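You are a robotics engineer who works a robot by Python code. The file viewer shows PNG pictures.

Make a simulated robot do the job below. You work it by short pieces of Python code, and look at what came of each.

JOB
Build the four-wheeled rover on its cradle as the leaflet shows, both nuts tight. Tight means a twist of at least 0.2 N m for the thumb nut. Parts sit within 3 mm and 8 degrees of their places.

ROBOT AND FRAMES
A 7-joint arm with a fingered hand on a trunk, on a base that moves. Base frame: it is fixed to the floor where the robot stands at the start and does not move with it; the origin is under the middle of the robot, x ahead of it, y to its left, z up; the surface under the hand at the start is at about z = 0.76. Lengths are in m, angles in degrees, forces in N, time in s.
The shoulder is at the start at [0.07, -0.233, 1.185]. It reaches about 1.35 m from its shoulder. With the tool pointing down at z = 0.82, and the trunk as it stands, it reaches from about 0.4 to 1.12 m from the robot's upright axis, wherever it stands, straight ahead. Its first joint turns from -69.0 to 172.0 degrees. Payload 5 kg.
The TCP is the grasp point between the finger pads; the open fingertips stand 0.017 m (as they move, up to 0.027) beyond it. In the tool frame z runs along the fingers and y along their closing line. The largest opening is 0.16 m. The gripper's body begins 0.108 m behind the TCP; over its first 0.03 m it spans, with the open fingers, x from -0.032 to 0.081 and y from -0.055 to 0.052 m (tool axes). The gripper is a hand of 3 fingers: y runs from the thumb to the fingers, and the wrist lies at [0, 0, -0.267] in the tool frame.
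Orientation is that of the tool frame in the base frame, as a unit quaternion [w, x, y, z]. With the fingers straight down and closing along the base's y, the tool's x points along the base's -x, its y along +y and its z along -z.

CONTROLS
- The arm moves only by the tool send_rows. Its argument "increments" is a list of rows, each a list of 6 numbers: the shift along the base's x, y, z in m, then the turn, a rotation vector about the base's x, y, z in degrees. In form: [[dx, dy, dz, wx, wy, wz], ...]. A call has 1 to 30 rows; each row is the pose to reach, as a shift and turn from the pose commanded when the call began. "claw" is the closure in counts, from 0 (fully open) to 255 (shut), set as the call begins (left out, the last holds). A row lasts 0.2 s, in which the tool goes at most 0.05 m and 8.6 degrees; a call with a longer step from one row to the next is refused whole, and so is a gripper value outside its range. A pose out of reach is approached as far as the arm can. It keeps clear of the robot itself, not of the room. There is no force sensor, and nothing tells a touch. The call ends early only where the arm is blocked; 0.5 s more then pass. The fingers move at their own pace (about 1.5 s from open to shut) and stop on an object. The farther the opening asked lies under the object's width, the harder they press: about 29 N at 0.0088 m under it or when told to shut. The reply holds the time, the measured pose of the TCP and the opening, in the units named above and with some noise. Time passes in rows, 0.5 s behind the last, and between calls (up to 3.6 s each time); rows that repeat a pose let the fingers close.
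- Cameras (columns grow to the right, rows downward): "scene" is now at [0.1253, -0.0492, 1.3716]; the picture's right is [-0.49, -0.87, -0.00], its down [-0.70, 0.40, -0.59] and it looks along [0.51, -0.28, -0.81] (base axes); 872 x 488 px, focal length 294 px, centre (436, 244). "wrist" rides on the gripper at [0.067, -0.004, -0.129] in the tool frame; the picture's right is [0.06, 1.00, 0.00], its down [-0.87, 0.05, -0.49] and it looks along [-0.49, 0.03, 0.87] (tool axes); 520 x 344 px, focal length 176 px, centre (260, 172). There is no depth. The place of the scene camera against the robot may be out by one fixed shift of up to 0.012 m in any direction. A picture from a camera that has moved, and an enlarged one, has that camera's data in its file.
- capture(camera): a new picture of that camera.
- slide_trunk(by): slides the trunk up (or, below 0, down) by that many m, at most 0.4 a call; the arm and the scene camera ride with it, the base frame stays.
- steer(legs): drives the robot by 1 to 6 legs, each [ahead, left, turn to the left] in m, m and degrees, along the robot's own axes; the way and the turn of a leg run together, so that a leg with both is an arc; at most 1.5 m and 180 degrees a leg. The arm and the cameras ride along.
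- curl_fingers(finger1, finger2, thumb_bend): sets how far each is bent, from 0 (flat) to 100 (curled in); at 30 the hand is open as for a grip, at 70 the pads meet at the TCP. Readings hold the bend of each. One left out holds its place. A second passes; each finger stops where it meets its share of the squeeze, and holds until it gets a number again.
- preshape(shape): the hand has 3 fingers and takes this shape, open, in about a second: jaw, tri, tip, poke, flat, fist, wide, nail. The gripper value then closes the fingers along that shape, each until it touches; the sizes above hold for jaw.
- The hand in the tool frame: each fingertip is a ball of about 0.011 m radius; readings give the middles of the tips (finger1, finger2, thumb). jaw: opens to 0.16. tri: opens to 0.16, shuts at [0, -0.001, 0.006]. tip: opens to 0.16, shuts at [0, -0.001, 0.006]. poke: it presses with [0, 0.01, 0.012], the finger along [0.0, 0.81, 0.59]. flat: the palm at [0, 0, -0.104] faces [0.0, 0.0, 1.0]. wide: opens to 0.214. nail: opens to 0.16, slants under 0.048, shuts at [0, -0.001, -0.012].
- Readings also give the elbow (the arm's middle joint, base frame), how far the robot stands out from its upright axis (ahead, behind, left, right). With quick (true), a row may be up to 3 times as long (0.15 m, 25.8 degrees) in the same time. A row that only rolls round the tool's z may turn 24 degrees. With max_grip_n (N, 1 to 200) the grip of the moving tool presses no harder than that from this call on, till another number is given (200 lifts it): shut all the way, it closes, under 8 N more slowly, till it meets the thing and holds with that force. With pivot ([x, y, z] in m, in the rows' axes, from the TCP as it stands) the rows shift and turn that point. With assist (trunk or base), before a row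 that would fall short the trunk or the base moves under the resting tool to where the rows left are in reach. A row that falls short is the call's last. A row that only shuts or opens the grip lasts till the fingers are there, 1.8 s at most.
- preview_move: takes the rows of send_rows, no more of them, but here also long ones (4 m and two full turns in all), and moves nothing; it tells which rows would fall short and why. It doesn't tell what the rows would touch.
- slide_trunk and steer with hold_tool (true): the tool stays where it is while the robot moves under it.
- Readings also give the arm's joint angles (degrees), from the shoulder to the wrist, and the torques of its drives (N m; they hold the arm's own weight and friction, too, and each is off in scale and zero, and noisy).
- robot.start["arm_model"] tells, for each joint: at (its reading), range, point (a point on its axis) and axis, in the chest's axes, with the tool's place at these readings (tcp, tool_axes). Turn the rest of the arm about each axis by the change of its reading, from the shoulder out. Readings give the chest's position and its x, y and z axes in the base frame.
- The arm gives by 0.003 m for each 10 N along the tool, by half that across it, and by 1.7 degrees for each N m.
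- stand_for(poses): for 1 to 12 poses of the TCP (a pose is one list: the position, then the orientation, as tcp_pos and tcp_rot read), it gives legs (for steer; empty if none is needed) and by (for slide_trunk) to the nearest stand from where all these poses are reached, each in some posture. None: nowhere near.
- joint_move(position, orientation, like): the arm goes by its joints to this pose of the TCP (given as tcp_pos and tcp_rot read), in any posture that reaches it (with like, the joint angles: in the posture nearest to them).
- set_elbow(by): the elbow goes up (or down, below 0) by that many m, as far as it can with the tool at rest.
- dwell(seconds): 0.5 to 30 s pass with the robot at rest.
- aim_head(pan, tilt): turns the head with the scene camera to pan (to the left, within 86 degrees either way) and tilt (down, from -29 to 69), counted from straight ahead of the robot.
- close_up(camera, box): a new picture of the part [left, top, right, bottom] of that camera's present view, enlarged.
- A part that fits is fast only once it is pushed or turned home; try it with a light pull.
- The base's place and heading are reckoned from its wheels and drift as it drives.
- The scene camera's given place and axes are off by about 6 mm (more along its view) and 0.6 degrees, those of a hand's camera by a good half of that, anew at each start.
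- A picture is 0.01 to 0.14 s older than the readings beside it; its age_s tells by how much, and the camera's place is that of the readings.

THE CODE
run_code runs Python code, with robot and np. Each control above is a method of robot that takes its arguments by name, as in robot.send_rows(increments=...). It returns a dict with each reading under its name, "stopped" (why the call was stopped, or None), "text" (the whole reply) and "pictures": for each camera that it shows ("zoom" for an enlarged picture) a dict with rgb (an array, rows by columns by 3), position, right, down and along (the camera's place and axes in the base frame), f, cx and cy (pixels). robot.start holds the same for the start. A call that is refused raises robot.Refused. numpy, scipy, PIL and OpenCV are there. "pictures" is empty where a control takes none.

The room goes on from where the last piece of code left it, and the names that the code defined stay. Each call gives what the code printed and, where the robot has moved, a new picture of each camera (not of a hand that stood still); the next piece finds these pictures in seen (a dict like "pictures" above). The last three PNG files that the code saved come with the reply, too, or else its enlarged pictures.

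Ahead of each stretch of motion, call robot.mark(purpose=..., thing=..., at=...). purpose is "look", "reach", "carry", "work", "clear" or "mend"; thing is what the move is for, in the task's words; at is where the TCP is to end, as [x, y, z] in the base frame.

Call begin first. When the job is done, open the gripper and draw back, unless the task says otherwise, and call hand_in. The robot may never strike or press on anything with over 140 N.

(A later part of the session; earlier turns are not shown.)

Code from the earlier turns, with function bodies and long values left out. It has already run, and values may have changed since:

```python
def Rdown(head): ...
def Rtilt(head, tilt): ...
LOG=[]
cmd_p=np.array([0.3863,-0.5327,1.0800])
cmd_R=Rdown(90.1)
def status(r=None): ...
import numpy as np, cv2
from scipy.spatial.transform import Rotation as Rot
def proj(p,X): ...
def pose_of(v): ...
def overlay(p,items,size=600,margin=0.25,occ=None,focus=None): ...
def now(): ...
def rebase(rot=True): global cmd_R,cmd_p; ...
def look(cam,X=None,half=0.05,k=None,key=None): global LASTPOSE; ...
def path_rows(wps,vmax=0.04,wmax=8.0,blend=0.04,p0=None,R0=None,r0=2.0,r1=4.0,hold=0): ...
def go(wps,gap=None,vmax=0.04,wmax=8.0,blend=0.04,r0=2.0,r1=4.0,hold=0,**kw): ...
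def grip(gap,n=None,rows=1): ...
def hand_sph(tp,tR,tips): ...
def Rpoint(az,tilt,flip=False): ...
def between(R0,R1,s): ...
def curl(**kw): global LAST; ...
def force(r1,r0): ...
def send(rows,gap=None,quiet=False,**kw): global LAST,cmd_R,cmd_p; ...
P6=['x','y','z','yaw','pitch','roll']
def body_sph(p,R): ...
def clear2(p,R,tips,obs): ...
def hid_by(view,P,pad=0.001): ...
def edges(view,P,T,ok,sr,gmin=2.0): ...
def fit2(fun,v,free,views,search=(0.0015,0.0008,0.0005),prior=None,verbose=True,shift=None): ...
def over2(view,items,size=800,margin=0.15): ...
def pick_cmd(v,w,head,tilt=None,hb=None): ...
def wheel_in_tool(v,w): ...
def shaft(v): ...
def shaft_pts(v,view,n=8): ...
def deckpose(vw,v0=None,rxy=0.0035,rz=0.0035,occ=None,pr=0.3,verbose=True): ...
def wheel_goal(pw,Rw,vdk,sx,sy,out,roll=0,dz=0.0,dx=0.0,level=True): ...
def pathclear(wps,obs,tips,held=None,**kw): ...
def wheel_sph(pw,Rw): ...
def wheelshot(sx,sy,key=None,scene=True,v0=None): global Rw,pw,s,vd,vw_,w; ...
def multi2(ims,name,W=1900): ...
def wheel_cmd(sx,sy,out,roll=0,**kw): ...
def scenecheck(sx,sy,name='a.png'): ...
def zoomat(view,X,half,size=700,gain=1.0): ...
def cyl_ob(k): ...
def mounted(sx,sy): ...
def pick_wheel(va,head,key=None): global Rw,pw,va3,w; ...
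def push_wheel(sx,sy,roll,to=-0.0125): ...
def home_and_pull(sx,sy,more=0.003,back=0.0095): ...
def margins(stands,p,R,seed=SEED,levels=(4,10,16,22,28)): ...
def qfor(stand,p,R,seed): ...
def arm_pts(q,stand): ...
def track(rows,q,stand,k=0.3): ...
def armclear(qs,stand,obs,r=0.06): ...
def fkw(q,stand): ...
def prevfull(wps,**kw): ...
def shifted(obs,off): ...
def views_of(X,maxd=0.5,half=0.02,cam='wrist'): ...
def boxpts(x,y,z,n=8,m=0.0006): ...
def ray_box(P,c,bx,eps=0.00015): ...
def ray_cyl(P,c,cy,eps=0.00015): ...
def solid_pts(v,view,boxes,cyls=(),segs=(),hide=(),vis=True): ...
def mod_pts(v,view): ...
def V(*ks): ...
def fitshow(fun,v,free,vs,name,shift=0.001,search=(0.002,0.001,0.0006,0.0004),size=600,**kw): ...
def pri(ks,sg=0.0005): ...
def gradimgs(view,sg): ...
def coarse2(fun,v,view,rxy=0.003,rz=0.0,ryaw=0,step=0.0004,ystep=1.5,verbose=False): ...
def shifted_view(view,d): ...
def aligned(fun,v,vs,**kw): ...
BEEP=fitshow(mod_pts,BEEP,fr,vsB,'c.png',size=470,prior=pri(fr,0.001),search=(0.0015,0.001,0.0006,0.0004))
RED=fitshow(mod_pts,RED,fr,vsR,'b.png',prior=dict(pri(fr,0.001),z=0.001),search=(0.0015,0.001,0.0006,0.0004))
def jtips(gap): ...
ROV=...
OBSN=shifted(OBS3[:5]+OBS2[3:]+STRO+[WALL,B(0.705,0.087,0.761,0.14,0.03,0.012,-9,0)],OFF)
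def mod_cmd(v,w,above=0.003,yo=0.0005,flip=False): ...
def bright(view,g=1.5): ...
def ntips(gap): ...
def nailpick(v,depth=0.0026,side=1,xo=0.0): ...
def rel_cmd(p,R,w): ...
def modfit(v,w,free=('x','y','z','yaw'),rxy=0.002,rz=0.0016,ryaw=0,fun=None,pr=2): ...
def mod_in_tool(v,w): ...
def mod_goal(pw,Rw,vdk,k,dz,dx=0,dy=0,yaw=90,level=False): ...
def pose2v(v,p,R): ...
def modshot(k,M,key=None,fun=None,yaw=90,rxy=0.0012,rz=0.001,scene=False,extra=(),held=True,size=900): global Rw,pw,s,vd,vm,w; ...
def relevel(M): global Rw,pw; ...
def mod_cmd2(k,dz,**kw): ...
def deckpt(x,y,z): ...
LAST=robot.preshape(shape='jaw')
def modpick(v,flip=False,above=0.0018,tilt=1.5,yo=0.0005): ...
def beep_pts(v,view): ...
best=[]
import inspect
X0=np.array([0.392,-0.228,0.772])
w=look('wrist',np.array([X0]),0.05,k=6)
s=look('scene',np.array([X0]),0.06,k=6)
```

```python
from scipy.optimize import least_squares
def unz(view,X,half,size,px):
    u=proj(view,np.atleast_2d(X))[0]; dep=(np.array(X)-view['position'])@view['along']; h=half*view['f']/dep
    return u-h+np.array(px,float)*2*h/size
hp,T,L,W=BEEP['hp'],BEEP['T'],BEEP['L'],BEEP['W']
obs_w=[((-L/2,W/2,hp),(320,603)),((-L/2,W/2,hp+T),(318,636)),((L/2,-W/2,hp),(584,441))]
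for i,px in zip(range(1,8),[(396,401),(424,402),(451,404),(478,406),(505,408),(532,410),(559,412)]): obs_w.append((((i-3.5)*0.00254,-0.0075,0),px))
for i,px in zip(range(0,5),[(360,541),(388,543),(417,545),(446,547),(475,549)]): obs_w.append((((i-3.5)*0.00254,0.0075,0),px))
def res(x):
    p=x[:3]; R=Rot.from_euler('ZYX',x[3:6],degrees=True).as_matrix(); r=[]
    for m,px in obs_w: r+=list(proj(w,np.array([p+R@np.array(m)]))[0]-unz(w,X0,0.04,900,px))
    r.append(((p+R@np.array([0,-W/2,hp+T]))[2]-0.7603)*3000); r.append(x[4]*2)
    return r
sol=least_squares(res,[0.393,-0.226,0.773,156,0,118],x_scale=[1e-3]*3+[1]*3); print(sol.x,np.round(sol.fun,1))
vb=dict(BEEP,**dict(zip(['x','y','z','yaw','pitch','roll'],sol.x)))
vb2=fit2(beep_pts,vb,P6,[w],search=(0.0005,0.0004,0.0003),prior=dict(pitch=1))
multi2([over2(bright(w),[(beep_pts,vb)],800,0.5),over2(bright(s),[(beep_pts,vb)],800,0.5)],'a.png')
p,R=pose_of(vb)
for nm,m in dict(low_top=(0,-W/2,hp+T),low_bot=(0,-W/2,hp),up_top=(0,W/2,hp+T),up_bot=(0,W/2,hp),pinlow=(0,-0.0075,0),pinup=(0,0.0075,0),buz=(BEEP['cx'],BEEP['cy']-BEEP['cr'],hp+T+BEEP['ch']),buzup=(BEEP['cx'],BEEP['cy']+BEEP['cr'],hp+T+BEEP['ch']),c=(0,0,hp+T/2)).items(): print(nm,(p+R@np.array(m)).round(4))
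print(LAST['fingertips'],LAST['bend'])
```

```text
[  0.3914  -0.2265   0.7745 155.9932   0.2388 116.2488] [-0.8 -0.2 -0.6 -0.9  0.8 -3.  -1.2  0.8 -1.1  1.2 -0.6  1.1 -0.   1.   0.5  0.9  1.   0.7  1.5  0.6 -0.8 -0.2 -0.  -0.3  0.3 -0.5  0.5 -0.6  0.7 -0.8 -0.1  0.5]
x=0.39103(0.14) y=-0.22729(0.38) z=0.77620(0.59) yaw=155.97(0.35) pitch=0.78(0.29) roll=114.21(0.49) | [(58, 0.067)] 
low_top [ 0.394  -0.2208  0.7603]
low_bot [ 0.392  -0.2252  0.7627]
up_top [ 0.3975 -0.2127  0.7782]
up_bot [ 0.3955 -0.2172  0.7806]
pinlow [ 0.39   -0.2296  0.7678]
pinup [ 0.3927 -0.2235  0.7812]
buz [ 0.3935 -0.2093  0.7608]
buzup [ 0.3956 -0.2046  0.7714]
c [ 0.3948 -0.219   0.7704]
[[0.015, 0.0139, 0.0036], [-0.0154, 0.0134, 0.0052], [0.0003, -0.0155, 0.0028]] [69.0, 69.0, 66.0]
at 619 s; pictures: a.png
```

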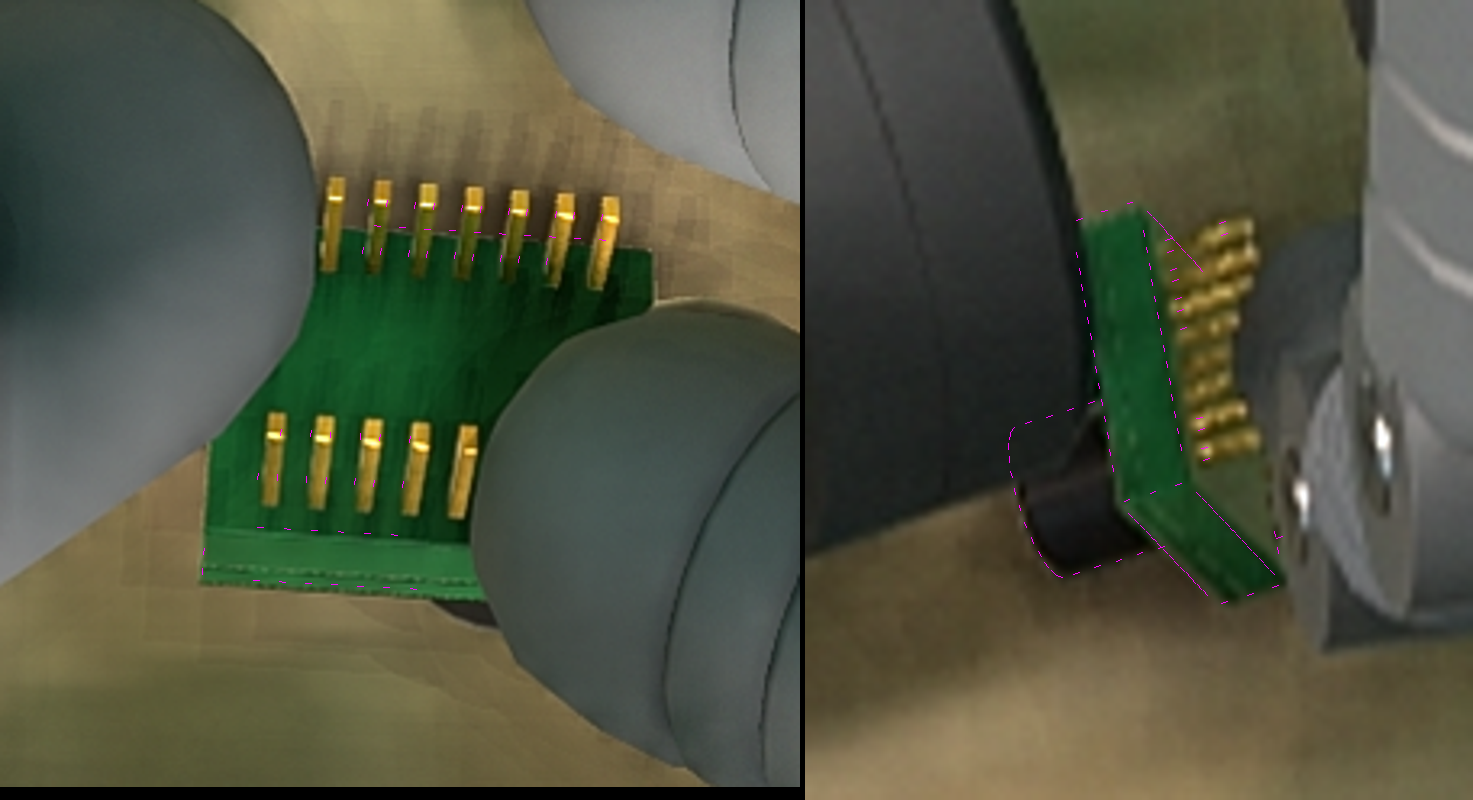

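```python
print(len(ROV),len(OBSN)); 
for o in ROV+OBSN[:2]: print(o)
I=np.eye(3); 
for nm,t in (('nail',ntips(0.028)),('jaw',jtips(0.01))):
    print(nm); print(np.array([np.r_[c,r] for c,r in hand_sph(np.zeros(3),I,t)]).round(4)*1000)
s=look('scene',np.array([[0.40,-0.25,0.77]]),0.16,k=4)
multi2([zoomat(s,[0.42,-0.25,0.77],0.18,1000,1.2)],'a.png')
```

```text
6 12
('box', {'x': 0.4843, 'y': -0.1393, 'z': 0.761, 'L': 0.18, 'W': 0.1, 'H': 0.071, 'yaw': -8.6, 'pitch': 0, 'roll': 0})
('box', {'x': 0.4862, 'y': -0.1397, 'z': 0.83, 'L': 0.205, 'W': 0.056, 'H': 0.0425, 'yaw': -8.6, 'pitch': 0, 'roll': 0})
('cyl', {'x': np.float64(0.4094634959014526), 'y': np.float64(-0.18005255026974856), 'z': np.float64(0.8155), 'yaw': -9.2, 'pitch': 0, 'roll': 90, 'r': 0.0288, 'H': 0.0225})
('cyl', {'x': np.float64(0.42486563627615465), 'y': np.float64(-0.07821064302190697), 'z': np.float64(0.8155), 'yaw': -9.2, 'pitch': 0, 'roll': -90, 'r': 0.0288, 'H': 0.0225})
('cyl', {'x': np.float64(0.5439343637238454), 'y': np.float64(-0.20038935697809304), 'z': np.float64(0.8155), 'yaw': -9.2, 'pitch': 0, 'roll': 90, 'r': 0.0288, 'H': 0.0225})
('cyl', {'x': np.float64(0.5593365040985474), 'y': np.float64(-0.09854744973025145), 'z': np.float64(0.8155), 'yaw': -9.2, 'pitch': 0, 'roll': -90, 'r': 0.0288, 'H': 0.0225})
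('box', {'L': 0.221, 'W': 0.3, 'H': 0.035, 'x': np.float64(0.45780000000000004), 'y': np.float64(-0.4752), 'z': np.float64(0.7612), 'yaw': -9, 'pitch': 0, 'roll': 0})
('box', {'x': np.float64(0.5613), 'y': np.float64(-0.4077), 'z': 0.796, 'L': 0.02, 'W': 0.048, 'H': 0.024, 'yaw': -9, 'pitch': 0, 'roll': 0})
nail
[[  15.    24.3  -11.7   12. ]
 [  15.    28.5  -14.6   12.8]
 [  15.    32.7  -17.4   13.6]
 [  15.    36.9  -20.3   14.4]
 [  15.    41.1  -23.1   15.2]
 [  15.    45.3  -26.    16. ]
 [  15.    45.3  -26.    16. ]
 [  15.    50.1  -32.4   16.6]
 [  15.    54.9  -38.8   17.2]
 [  15.    59.7  -45.2   17.8]
 [  15.    64.5  -51.6   18.4]
 [  15.    69.3  -58.    19. ]
 [  15.    69.3  -58.    19. ]
 [  15.    63.4  -68.4   18.8]
 [  15.    57.6  -78.8   18.6]
 [  15.    51.7  -89.2   18.4]
 [  15.    45.9  -99.6   18.2]
 [  15.    40.  -110.    18. ]
 [ -15.    24.3  -11.7   12. ]
 [ -15.    28.5  -14.6   12.8]
 [ -15.    32.7  -17.4   13.6]
 [ -15.    36.9  -20.3   14.4]
 [ -15.    41.1  -23.1   15.2]
 [ -15.    45.3  -26.    16. ]
 [ -15.    45.3  -26.    16. ]
 [ -15.    50.1  -32.4   16.6]
 [ -15.    54.9  -38.8   17.2]
 [ -15.    59.7  -45.2   17.8]
 [ -15.    64.5  -51.6   18.4]
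 [ -15.    69.3  -58.    19. ]
 [ -15.    69.3  -58.    19. ]
 [ -15.    63.4  -68.4   18.8]
 [ -15.    57.6  -78.8   18.6]
 [ -15.    51.7  -89.2   18.4]
 [ -15.    45.9  -99.6   18.2]
 [ -15.    40.  -110.    18. ]
 [   0.   -26.5  -13.    12. ]
 [   0.   -30.7  -15.6   12.8]
 [   0.   -34.9  -18.2   13.6]
 [   0.   -39.1  -20.8   14.4]
 [   0.   -43.3  -23.4   15.2]
 [   0.   -47.5  -26.    16. ]
 [   0.   -47.5  -26.    16. ]
 [   0.   -52.3  -32.4   16.6]
 [   0.   -57.1  -38.8   17.2]
 [   0.   -61.9  -45.2   17.8]
 [   0.   -66.7  -51.6   18.4]
 [   0.   -71.5  -58.    19. ]
 [   0.   -71.5  -58.    19. ]
 [   0.   -65.2  -68.4   18.8]
 [   0.   -58.9  -78.8   18.6]
 [   0.   -52.6  -89.2   18.4]
 [   0.   -46.3  -99.6   18.2]
 [   0.   -40.  -110.    18. ]
 [ -10.   -25.  -135.    28. ]
 [ -10.   -25.  -160.    28. ]
 [ -10.     0.  -135.    28. ]
 [ -10.     0.  -160.    28. ]
 [ -10.    25.  -135.    28. ]
 [ -10.    25.  -160.    28. ]
 [  10.   -25.  -135.    28. ]
 [  10.   -25.  -160.    28. ]
 [  10.     0.  -135.    28. ]
 [  10.     0.  -160.    28. ]
 [  10.    25.  -135.    28. ]
 [  10.    25.  -160.    28. ]]
jaw
[[  15.    15.5    6.    12. ]
 [  15.    18.8    0.5   12.8]
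 [  15.    22.1   -5.    13.6]
 [  15.    25.4  -10.5   14.4]
 [  15.    28.7  -16.    15.2]
 [  15.    32.   -21.5   16. ]
 [  15.    32.   -21.5   16. ]
 [  15.    35.2  -29.6   16.6]
 [  15.    38.5  -37.7   17.2]
 [  15.    41.7  -45.8   17.8]
 [  15.    45.   -53.9   18.4]
 [  15.    48.2  -62.    19. ]
 [  15.    48.2  -62.    19. ]
 [  15.    46.6  -71.6   18.8]
 [  15.    45.   -81.2   18.6]
 [  15.    43.3  -90.8   18.4]
 [  15.    41.6 -100.4   18.2]
 [  15.    40.  -110.    18. ]
 [ -15.    15.5    6.    12. ]
 [ -15.    18.8    0.5   12.8]
 [ -15.    22.1   -5.    13.6]
 [ -15.    25.4  -10.5   14.4]
 [ -15.    28.7  -16.    15.2]
 [ -15.    32.   -21.5   16. ]
 [ -15.    32.   -21.5   16. ]
 [ -15.    35.2  -29.6   16.6]
 [ -15.    38.5  -37.7   17.2]
 [ -15.    41.7  -45.8   17.8]
 [ -15.    45.   -53.9   18.4]
 [ -15.    48.2  -62.    19. ]
 [ -15.    48.2  -62.    19. ]
 [ -15.    46.6  -71.6   18.8]
 [ -15.    45.   -81.2   18.6]
 [ -15.    43.3  -90.8   18.4]
 [ -15.    41.6 -100.4   18.2]
 [ -15.    40.  -110.    18. ]
 [   0.   -17.     4.8   12. ]
 [   0.   -19.2   -0.5   12.8]
 [   0.   -21.5   -5.7   13.6]
 [   0.   -23.8  -11.    14.4]
 [   0.   -26.   -16.2   15.2]
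 [   0.   -28.2  -21.5   16. ]
 [   0.   -28.2  -21.5   16. ]
 [   0.   -33.4  -29.6   16.6]
 [   0.   -38.6  -37.7   17.2]
 [   0.   -43.7  -45.8   17.8]
 [   0.   -48.9  -53.9   18.4]
 [   0.   -54.   -62.    19. ]
 [   0.   -54.   -62.    19. ]
 [   0.   -51.2  -71.6   18.8]
 [   0.   -48.4  -81.2   18.6]
 [   0.   -45.6  -90.8   18.4]
 [   0.   -42.8 -100.4   18.2]
 [   0.   -40.  -110.    18. ]
 [ -10.   -25.  -135.    28. ]
 [ -10.   -25.  -160.    28. ]
 [ -10.     0.  -135.    28. ]
 [ -10.     0.  -160.    28. ]
 [ -10.    25.  -135.    28. ]
 [ -10.    25.  -160.    28. ]
 [  10.   -25.  -135.    28. ]
 [  10.   -25.  -160.    28. ]
 [  10.     0.  -135.    28. ]
 [  10.     0.  -160.    28. ]
 [  10.    25.  -135.    28. ]
 [  10.    25.  -160.    28. ]]
at 619 s; pictures: a.png
```

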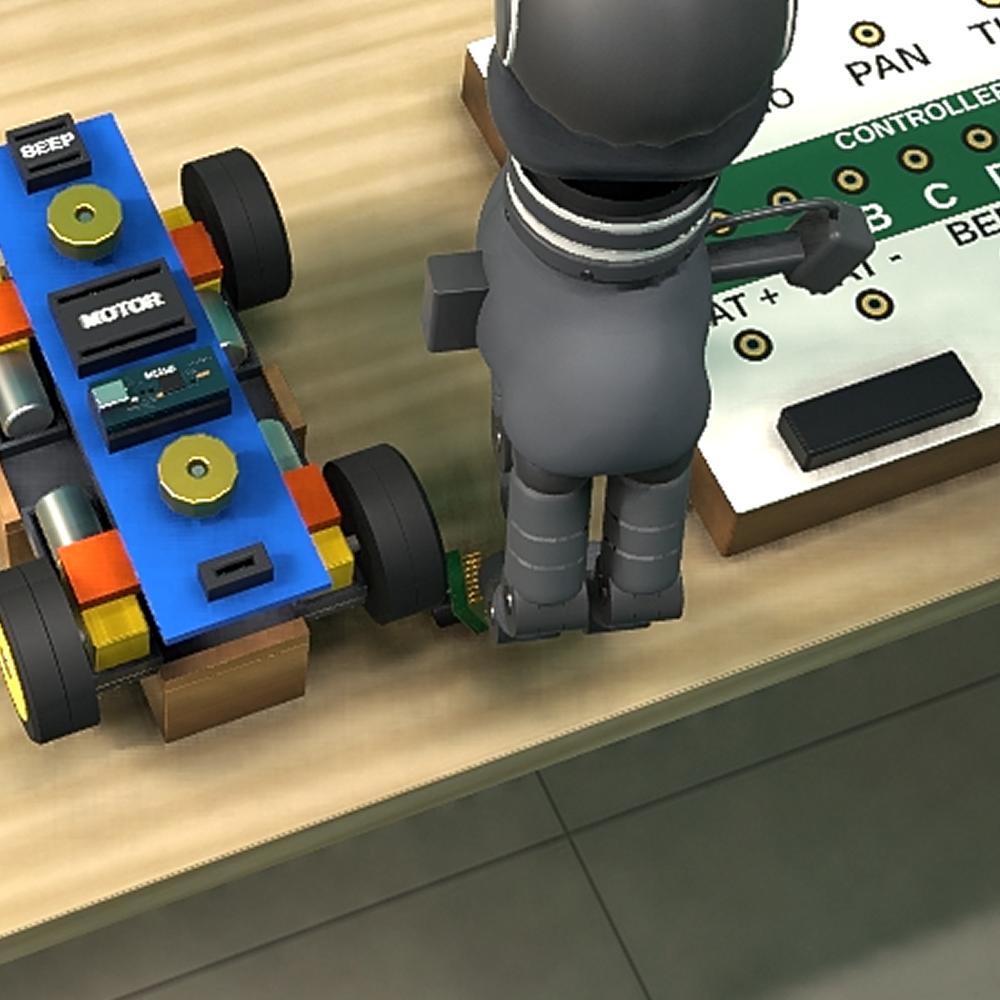

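```python
pb,Rb=pose_of(vb); mp=np.array([0,0.005,hp+T/2]); cP=pb+Rb@mp; print('pinch point',cP)
PM=np.array([-0.0075,-0.0007,0.0054])
def pinchpose(c,yaw):
    R=Rdown(yaw+19); return np.array(c)-R@PM,R
OB=ROV+OBSN[:1]
p,R=pinchpose(cP,vb['yaw']); print('pick',p,clear2(p,R,jtips(0.032),OB),clear2(p,R,jtips(0.0215),OB))
for yaw in (81,90,100,110,120):
    out=[]
    for x in np.arange(0.39,0.50,0.01):
        for y in np.arange(-0.29,-0.235,0.005):
            c=np.array([x,y,cP[2]]); p,R=pinchpose(c,yaw); a=min(clear2(p,R,jtips(0.032),OB))
            u=np.array([np.cos(np.radians(yaw+90)),np.sin(np.radians(yaw+90)),0])
            R2=Rdown(yaw+90); p2=c+u*0.03; p2[2]=0.768; b=min(clear2(p2,R2,ntips(0.03),OB))
            p3=c+u*0.008-R2[:,0]*0.004; p3[2]=0.7803; cc=min(clear2(p3,R2,jtips(0.05),OB))
            out.append((min(a,b,cc),round(x,3),round(y,3),a,b,cc))
    out.sort(reverse=True); print(yaw,[tuple(float(t) for t in o) for o in out[:4]])
```

```text
pinch point [ 0.3956 -0.2169  0.7749]
pick [ 0.3943 -0.2243  0.7803] [25, 43, 5, 123, 44, 139, 61] [23, 42, 4, 122, 47, 140, 59]
81 [(5.0, 0.49, -0.27, 5.0, 20.0, 17.0), (3.0, 0.49, -0.265, 3.0, 15.0, 12.0), (3.0, 0.48, -0.265, 3.0, 16.0, 12.0), (3.0, 0.48, -0.27, 3.0, 21.0, 17.0)]
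90 [(6.0, 0.49, -0.27, 6.0, 14.0, 22.0), (5.0, 0.49, -0.265, 5.0, 19.0, 18.0), (5.0, 0.48, -0.27, 5.0, 12.0, 21.0), (3.0, 0.47, -0.27, 3.0, 11.0, 19.0)]
100 [(6.0, 0.49, -0.265, 9.0, 6.0, 9.0), (4.0, 0.49, -0.26, 4.0, 10.0, 4.0), (4.0, 0.48, -0.265, 6.0, 4.0, 10.0), (3.0, 0.47, -0.265, 4.0, 3.0, 12.0)]
110 [(6.0, 0.39, -0.26, 6.0, 20.0, 15.0), (3.0, 0.4, -0.265, 3.0, 10.0, 9.0), (2.0, 0.39, -0.255, 2.0, 15.0, 10.0), (2.0, 0.39, -0.265, 2.0, 19.0, 15.0)]
120 [(6.0, 0.39, -0.26, 11.0, 12.0, 6.0), (6.0, 0.39, -0.265, 6.0, 11.0, 8.0), (4.0, 0.4, -0.255, 4.0, 7.0, 4.0), (3.0, 0.4, -0.26, 9.0, 3.0, 4.0)]
at 619 s; pictures: none, as the robot has not moved
```

```python
rowsL=[(r['clock'],r['finger_gap'],r['bend'],np.array(r['fingertips'])) for r in LOG if 'fingertips' in r and r['fingertips'][0][2]>-0.003 and 0.012<r['finger_gap']<0.065]
for c,g,b,t in rowsL[-22:]: print(c,g,b,(t[:,1:]*1000).round(1).ravel())
pP,RP=pinchpose(cP,vb['yaw']); cQ=np.array([0.488,-0.268,cP[2]]); pQ,RQ=pinchpose(cQ,88)
w1=[(cmd_p+[0.001,0.002,0.005],between(cmd_R,RP,0.15)),(pP+[0,0,0.022],RP)]
print(pathclear(w1,OB,jtips(0.034)).min(0))
m1=pinchpose(np.array([0.402,-0.240,cP[2]+0.006]),152); m2=pinchpose(np.array([0.468,-0.265,cP[2]+0.008]),122)
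w2=[(pP+[0,0,0.004],RP),m1,m2,(pQ+[0,0,0.005],RQ),(pQ,RQ)]
print(pathclear(w2,OB,jtips(0.0215),p0=pP,R0=RP,vmax=0.02,wmax=6,blend=0.008))
print(prevfull(w1+[(pP,RP)]+w2))
```

```text
535.3 0.0477 [58.0, 59.0, 58.0] [ 35.    5.6  33.1   5.3 -34.9   5.2]
536.3 0.0477 [58.0, 59.0, 58.0] [ 35.    5.6  33.1   5.3 -34.9   5.2]
538.2 0.049 [58.0, 59.0, 58.0] [ 35.9   6.2  33.1   5.3 -34.3   4.9]
538.9 0.0489 [58.0, 59.0, 58.0] [ 35.9   6.2  33.1   5.3 -34.3   4.9]
540.1 0.0481 [58.0, 59.0, 58.0] [ 35.1   6.6  33.7   6.2 -35.2   3.3]
549.3 0.0496 [58.0, 58.0, 58.0] [ 35.1   5.3  36.3   5.8 -35.5   4.1]
554.8 0.0493 [58.0, 58.0, 58.0] [ 35.1   5.3  35.2   6.2 -35.5   4.1]
555.7 0.0493 [58.0, 58.0, 58.0] [ 35.1   5.3  35.2   6.2 -35.5   4.1]
556.4 0.0493 [58.0, 58.0, 58.0] [ 35.1   5.3  35.2   6.2 -35.5   4.1]
558.1 0.0494 [58.0, 58.0, 57.0] [ 33.9   6.4  35.2   6.2 -35.5   4.1]
559.4 0.0503 [58.0, 58.0, 57.0] [ 33.9   6.4  35.2   6.2 -35.5   4.1]
560.9 0.0507 [59.0, 58.0, 57.0] [ 33.9   6.4  34.5   5.3 -36.4   4.3]
561.9 0.0499 [58.0, 58.0, 57.0] [ 33.9   6.4  35.3   5.5 -35.7   4.4]
580.9 0.0544 [56.0, 56.0, 56.0] [ 38.4   5.6  37.8   7.5 -39.    4.6]
582.2 0.0544 [56.0, 56.0, 56.0] [ 38.4   5.6  37.8   7.5 -39.    4.6]
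583.6 0.0321 [62.0, 64.0, 63.0] [ 27.3   5.7  23.    4.5 -23.7   3.5]
584.6 0.0538 [57.0, 57.0, 56.0] [ 37.    6.6  36.8   5.7 -39.8   5.1]
587.1 0.0536 [57.0, 57.0, 56.0] [ 37.    6.6  36.8   5.7 -38.9   5.4]
615.0 0.038 [61.0, 61.0, 60.0] [ 28.2   5.8  28.    5.8 -31.    5.8]
616.4 0.036 [61.0, 61.0, 61.0] [ 28.3   7.2  28.7   7.2 -30.1   5.4]
617.7 0.0192 [66.0, 66.0, 65.0] [ 19.    6.7  17.4   6.4 -21.7   5.3]
619.2 0.0158 [69.0, 69.0, 66.0] [ 13.9   3.6  13.4   5.2 -15.5   2.8]
[ 25  44   4 123  52 142  50]
[[ 23  43   5 122  48 141  59]
 [ 33  52  10 132  50 153  47]
 [ 37  56  13 137  52 164  37]
 [ 33  53  10 134  52 169  38]
 [ 31  51   7 131  54 171  37]
 [ 30  49   4 129  56 163  32]
 [ 29  48   4 128  59 154  27]
 [ 27  46   6 126  52 147  22]
 [ 23  42   7 123  46 140  20]
 [ 20  38  11 121  39 134  18]
 [ 17  35  13 119  32 128  16]
 [ 15  33  12 118  25 123  15]
 [ 13  31  12 119  18 118  14]
 [ 11  30  13 119  14 116  12]
 [ 10  30  12 119  13 115  10]
 [ 10  30  12 119  13 115  10]]
(15, 'every row is in reach')
at 619 s; pictures: scene, wrist
```

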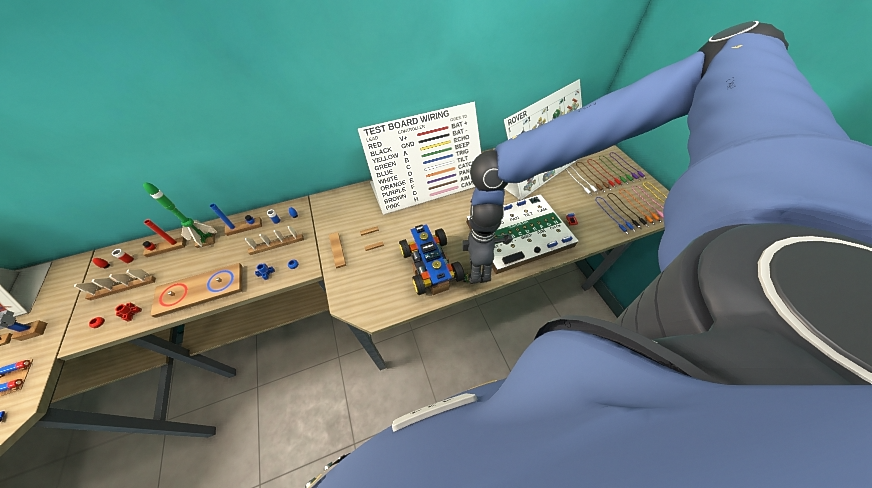

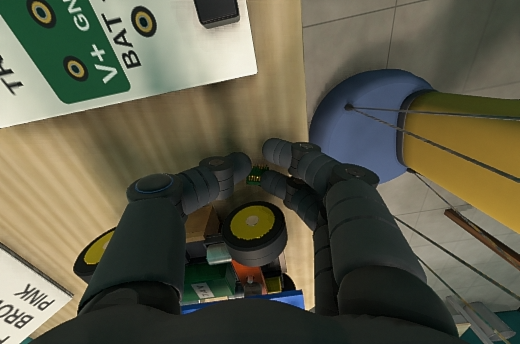

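```python
robot.mark(purpose='mend',thing='BEEP module',at=[float(x) for x in pP])
go([(cmd_p+[0.001,0.002,0.005],between(cmd_R,RP,0.15)),(pP+[0,0,0.020],RP)],gap=0.035,max_grip_n=8,vmax=0.012,wmax=5,blend=0.005)
w=look('wrist',np.array([cP]),0.05,k=6); s=look('scene',np.array([cP]),0.06,k=6)
vb1=fit2(beep_pts,coarse2(beep_pts,vb,w,rxy=0.001,step=0.0003),['x','y','yaw'],[w],search=(0.0004,0.0003))
def balls(v,view):
    tp,tR=view['tool']; P=[];Tn=[]
    for t in v['tips']:
        c=tp+tR@np.array(t)+v.get('d',0); d=c-view['position']; d/=np.linalg.norm(d); a=np.cross(d,[0,0,1.]); a/=np.linalg.norm(a); b=np.cross(d,a)
        for th in np.linspace(0,2*np.pi,40,endpoint=False): P.append(c+0.011*(a*np.cos(th)+b*np.sin(th))); Tn.append(-a*np.sin(th)+b*np.cos(th))
    return np.array(P),np.array(Tn),np.ones(len(P),bool)
w0=dict(w,sph=[(np.array([0,0,0.]),0.001)])
multi2([over2(bright(w0),[(beep_pts,vb1),(balls,dict(tips=jtips(0.035)))],900,0.2),zoomat(s,cP,0.06,800,1.4)],'a.png')
print(w['tool'][0]-cmd_p)
```

```text
t 621.0 tcp [0.3938, -0.2256, 0.8003] err mm [-0.5 -1.3 -0. ] deg [ 0.08 -0.08  0.06] gap 0.0339 [61.0, 61.0, 62.0] [[0.0147, 0.0274, 0.0059], [-0.015, 0.028, 0.0054], [0.0001, -0.0295, 0.0053]]
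   q [86.1, 61.6, -122.1, 129.0, -62.2, -23.4, -22.9] tq [30.53, 2.77, 10.08, 8.69, 0.13, -0.24, -0.16] chest [-0.0726, 0.1166, 1.3937]
x=0.39204(0.02) y=-0.22656(0.02) yaw=155.60(0.16) | [(142, 0.128)] 
[-0.0004 -0.0001 -0.0005]
at 621 s; pictures: scene, wrist, a.png
```

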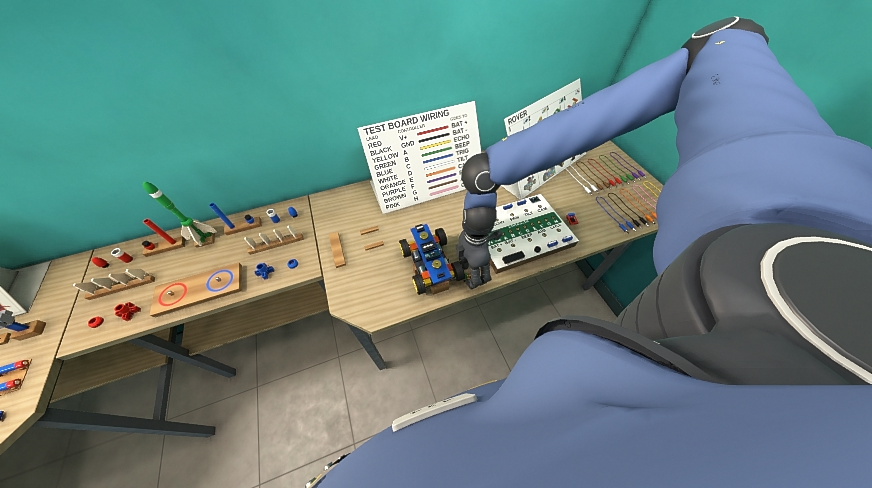

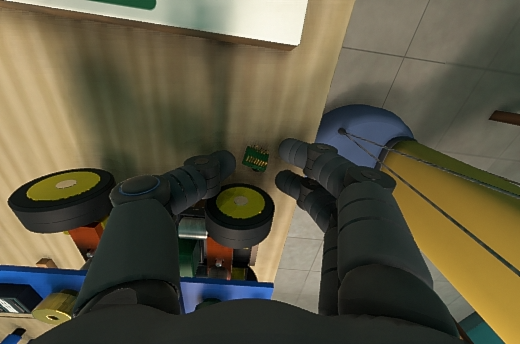

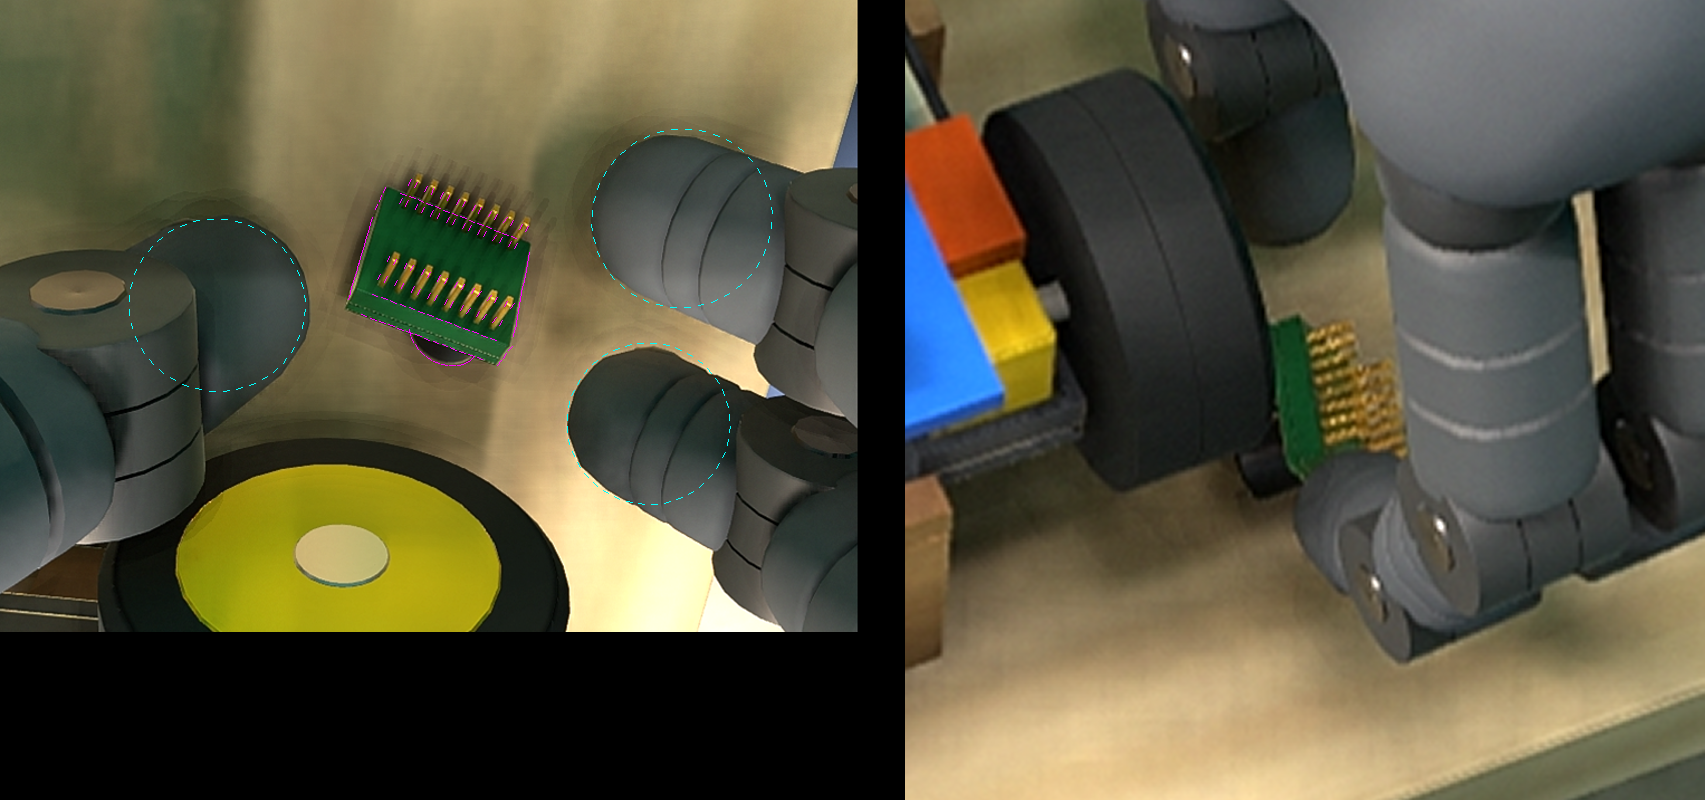

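```python
pb,Rb=pose_of(vb1); cP=pb+Rb@mp; pP,RP=pinchpose(cP,vb1['yaw']); p,R=rel_cmd(pP,RP,w); print(cP,p)
go([(p,R)],vmax=0.008,r1=3)
w=look('wrist',np.array([cP]),0.05,k=6)
vb2=fit2(beep_pts,coarse2(beep_pts,vb1,w,rxy=0.001,step=0.0003),['x','y','yaw'],[w],search=(0.0004,0.0003))
pb,Rb=pose_of(vb2); tp,tR=w['tool']
for t in jtips(0.0215)[1:]: print('ball in module frame mm',(Rb.T@(tp+tR@np.array(t)-pb)*1000).round(1))
w0=dict(w,sph=[(np.array([0,0,0.]),0.001)])
multi2([over2(bright(w0),[(beep_pts,vb2),(balls,dict(tips=jtips(0.035)))],900,0.2)],'a.png')
```

```text
[ 0.3964 -0.217   0.7749] [ 0.3954 -0.2243  0.7808]
t 622.3 tcp [0.3934, -0.2262, 0.7799] err mm [-2.  -1.9 -0.9] deg [ 0.02 -0.11  0.43] gap 0.0339 [61.0, 61.0, 62.0] [[0.0147, 0.0274, 0.0059], [-0.015, 0.028, 0.0054], [0.0001, -0.0295, 0.0053]]
   q [84.7, 60.7, -123.3, 127.2, -59.8, -24.4, -24.3] tq [31.19, 2.73, 10.52, 9.09, 0.21, -0.36, -0.12] chest [-0.0728, 0.1173, 1.3962]
x=0.39090(0.02) y=-0.22709(0.02) yaw=155.42(0.14) | [(140, 0.09)] 
ball in module frame mm [23.1  3.8  9.9]
ball in module frame mm [-23.4   5.    9.9]
at 622 s; pictures: scene, wrist, a.png
```

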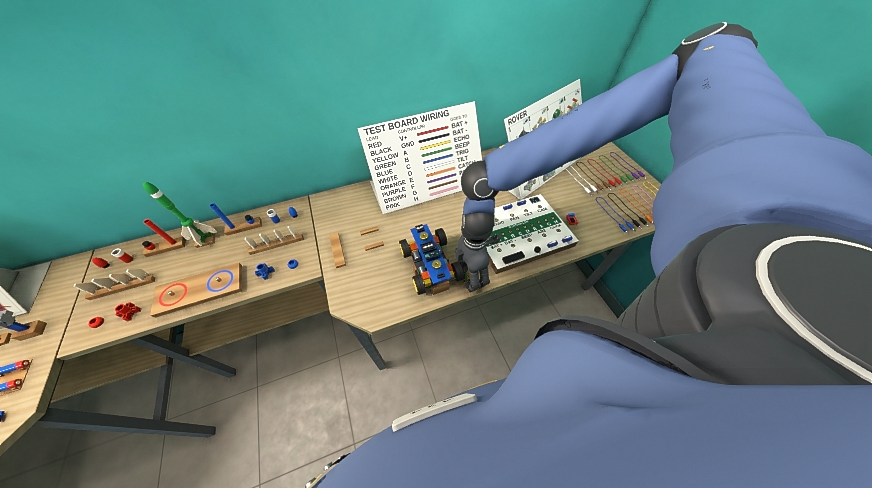

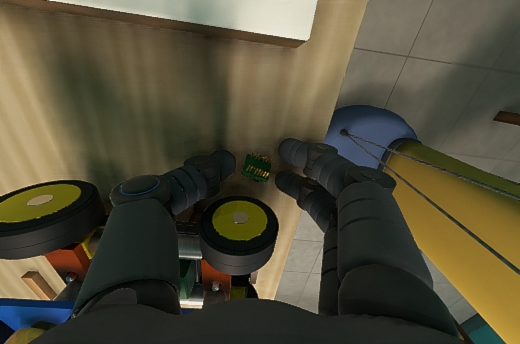

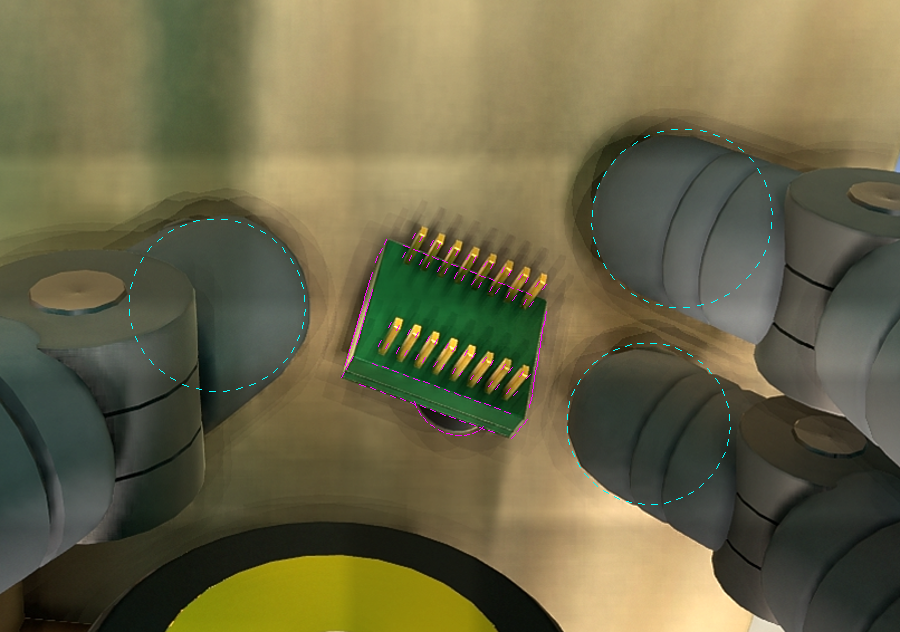

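```python
grip(0.0165,7,rows=3)
w=look('wrist',np.array([cP]),0.05,k=6)
vb3=fit2(beep_pts,coarse2(beep_pts,vb2,w,rxy=0.0015,rz=0.001,ryaw=3,step=0.0003),P6,[w],search=(0.0004,0.0003),prior=dict(pitch=1,roll=3) and None)
w0=dict(w,sph=[(np.array([0,0,0.]),0.001)])
multi2([over2(bright(w0),[(beep_pts,vb3),(balls,dict(tips=jtips(0.019)))],900,0.2)],'a.png')
```

```text
t 623.7 tcp [0.3937, -0.2261, 0.78] err mm [-1.7 -1.8 -0.8] deg [ 0.02 -0.11  0.43] gap 0.0183 [68.0, 65.0, 66.0] [[0.0149, 0.0159, 0.0047], [-0.0149, 0.0205, 0.0059], [-0.0001, -0.0197, 0.0049]]
   q [84.7, 60.7, -123.3, 127.2, -59.8, -24.4, -24.3] tq [30.7, 2.87, 9.95, 9.32, 0.11, -0.32, -0.13] chest [-0.0727, 0.1174, 1.3962]
x=0.38935(0.04) y=-0.22626(0.18) z=0.77464(0.29) yaw=155.43(0.19) pitch=0.67(0.23) roll=117.76(0.24) | [(86, 0.098)]
at 624 s; pictures: scene, wrist, a.png
```

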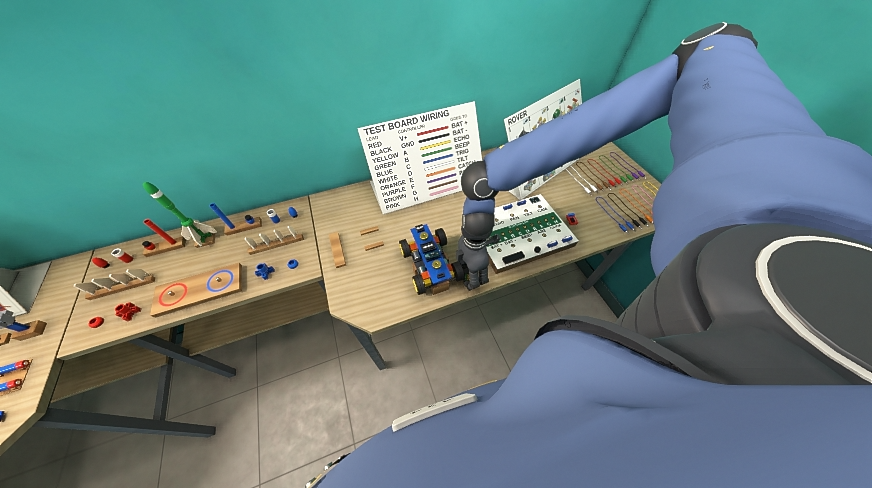

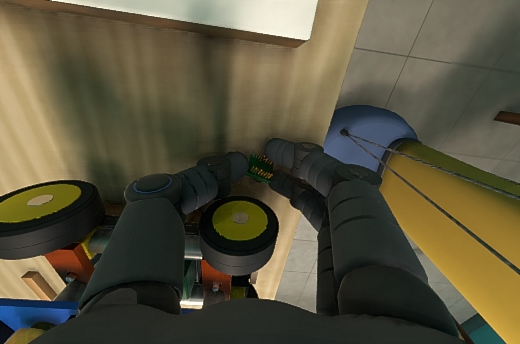

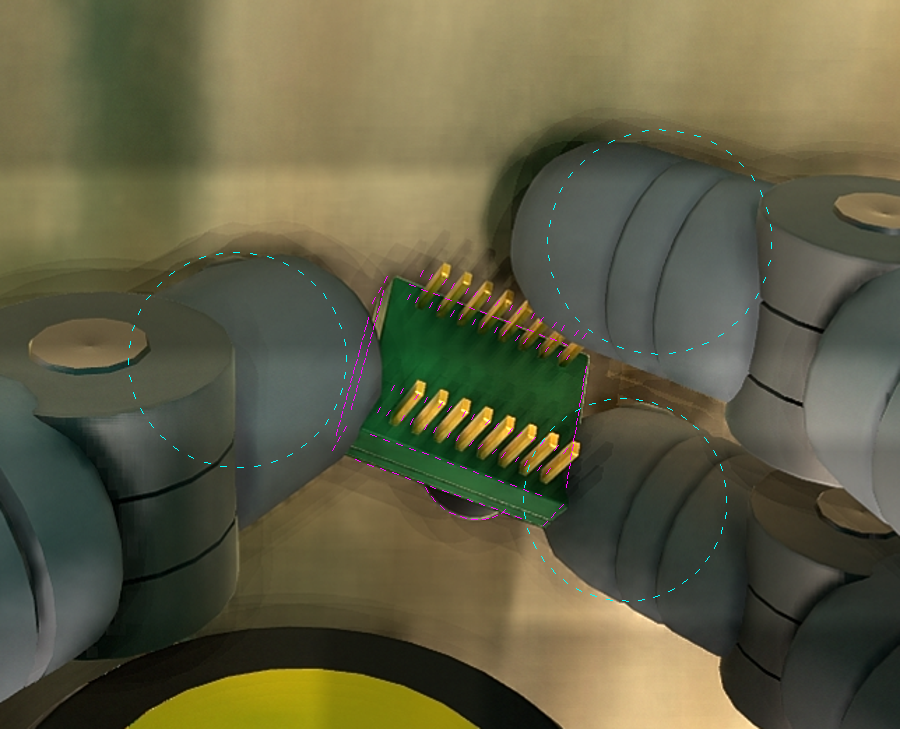

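```python
z0=cP[2]+0.0005
cQ=np.array([0.488,-0.268,z0]); pQ,RQ=pinchpose(cQ,88)
m1=pinchpose(np.array([0.402,-0.241,z0+0.005]),152); m2=pinchpose(np.array([0.468,-0.267,z0+0.007]),123)
robot.mark(purpose='mend',thing='BEEP module',at=[float(x) for x in pQ])
go([(cmd_p+[0,-0.001,0.004],cmd_R,0.006),m1,m2,(pQ+[0,0,0.004],RQ)],vmax=0.016,wmax=6,blend=0.006)
w=look('wrist',np.array([cQ]),0.05,k=6); s=look('scene',np.array([cQ]),0.08,k=6)
multi2([zoomat(w,cQ,0.04,900,1.4),zoomat(s,cQ,0.09,900,1.4)],'a.png')
```

```text
t 627.4 tcp [0.4799, -0.2706, 0.7839] err mm [-0.7 -1.1 -0.9] deg [ 0.21  0.15 -0.09] gap 0.0163 [67.0, 65.0, 66.0] [[0.0144, 0.018, 0.0054], [-0.0145, 0.0214, 0.007], [-0.0002, -0.0199, 0.005]]
   q [84.5, 61.9, -117.5, 117.2, -61.8, -16.6, 34.7] tq [33.96, 3.26, 12.91, 6.97, 0.0, -0.27, -0.13] chest [-0.0734, 0.1169, 1.3931]
at 627 s; pictures: scene, wrist, a.png
```

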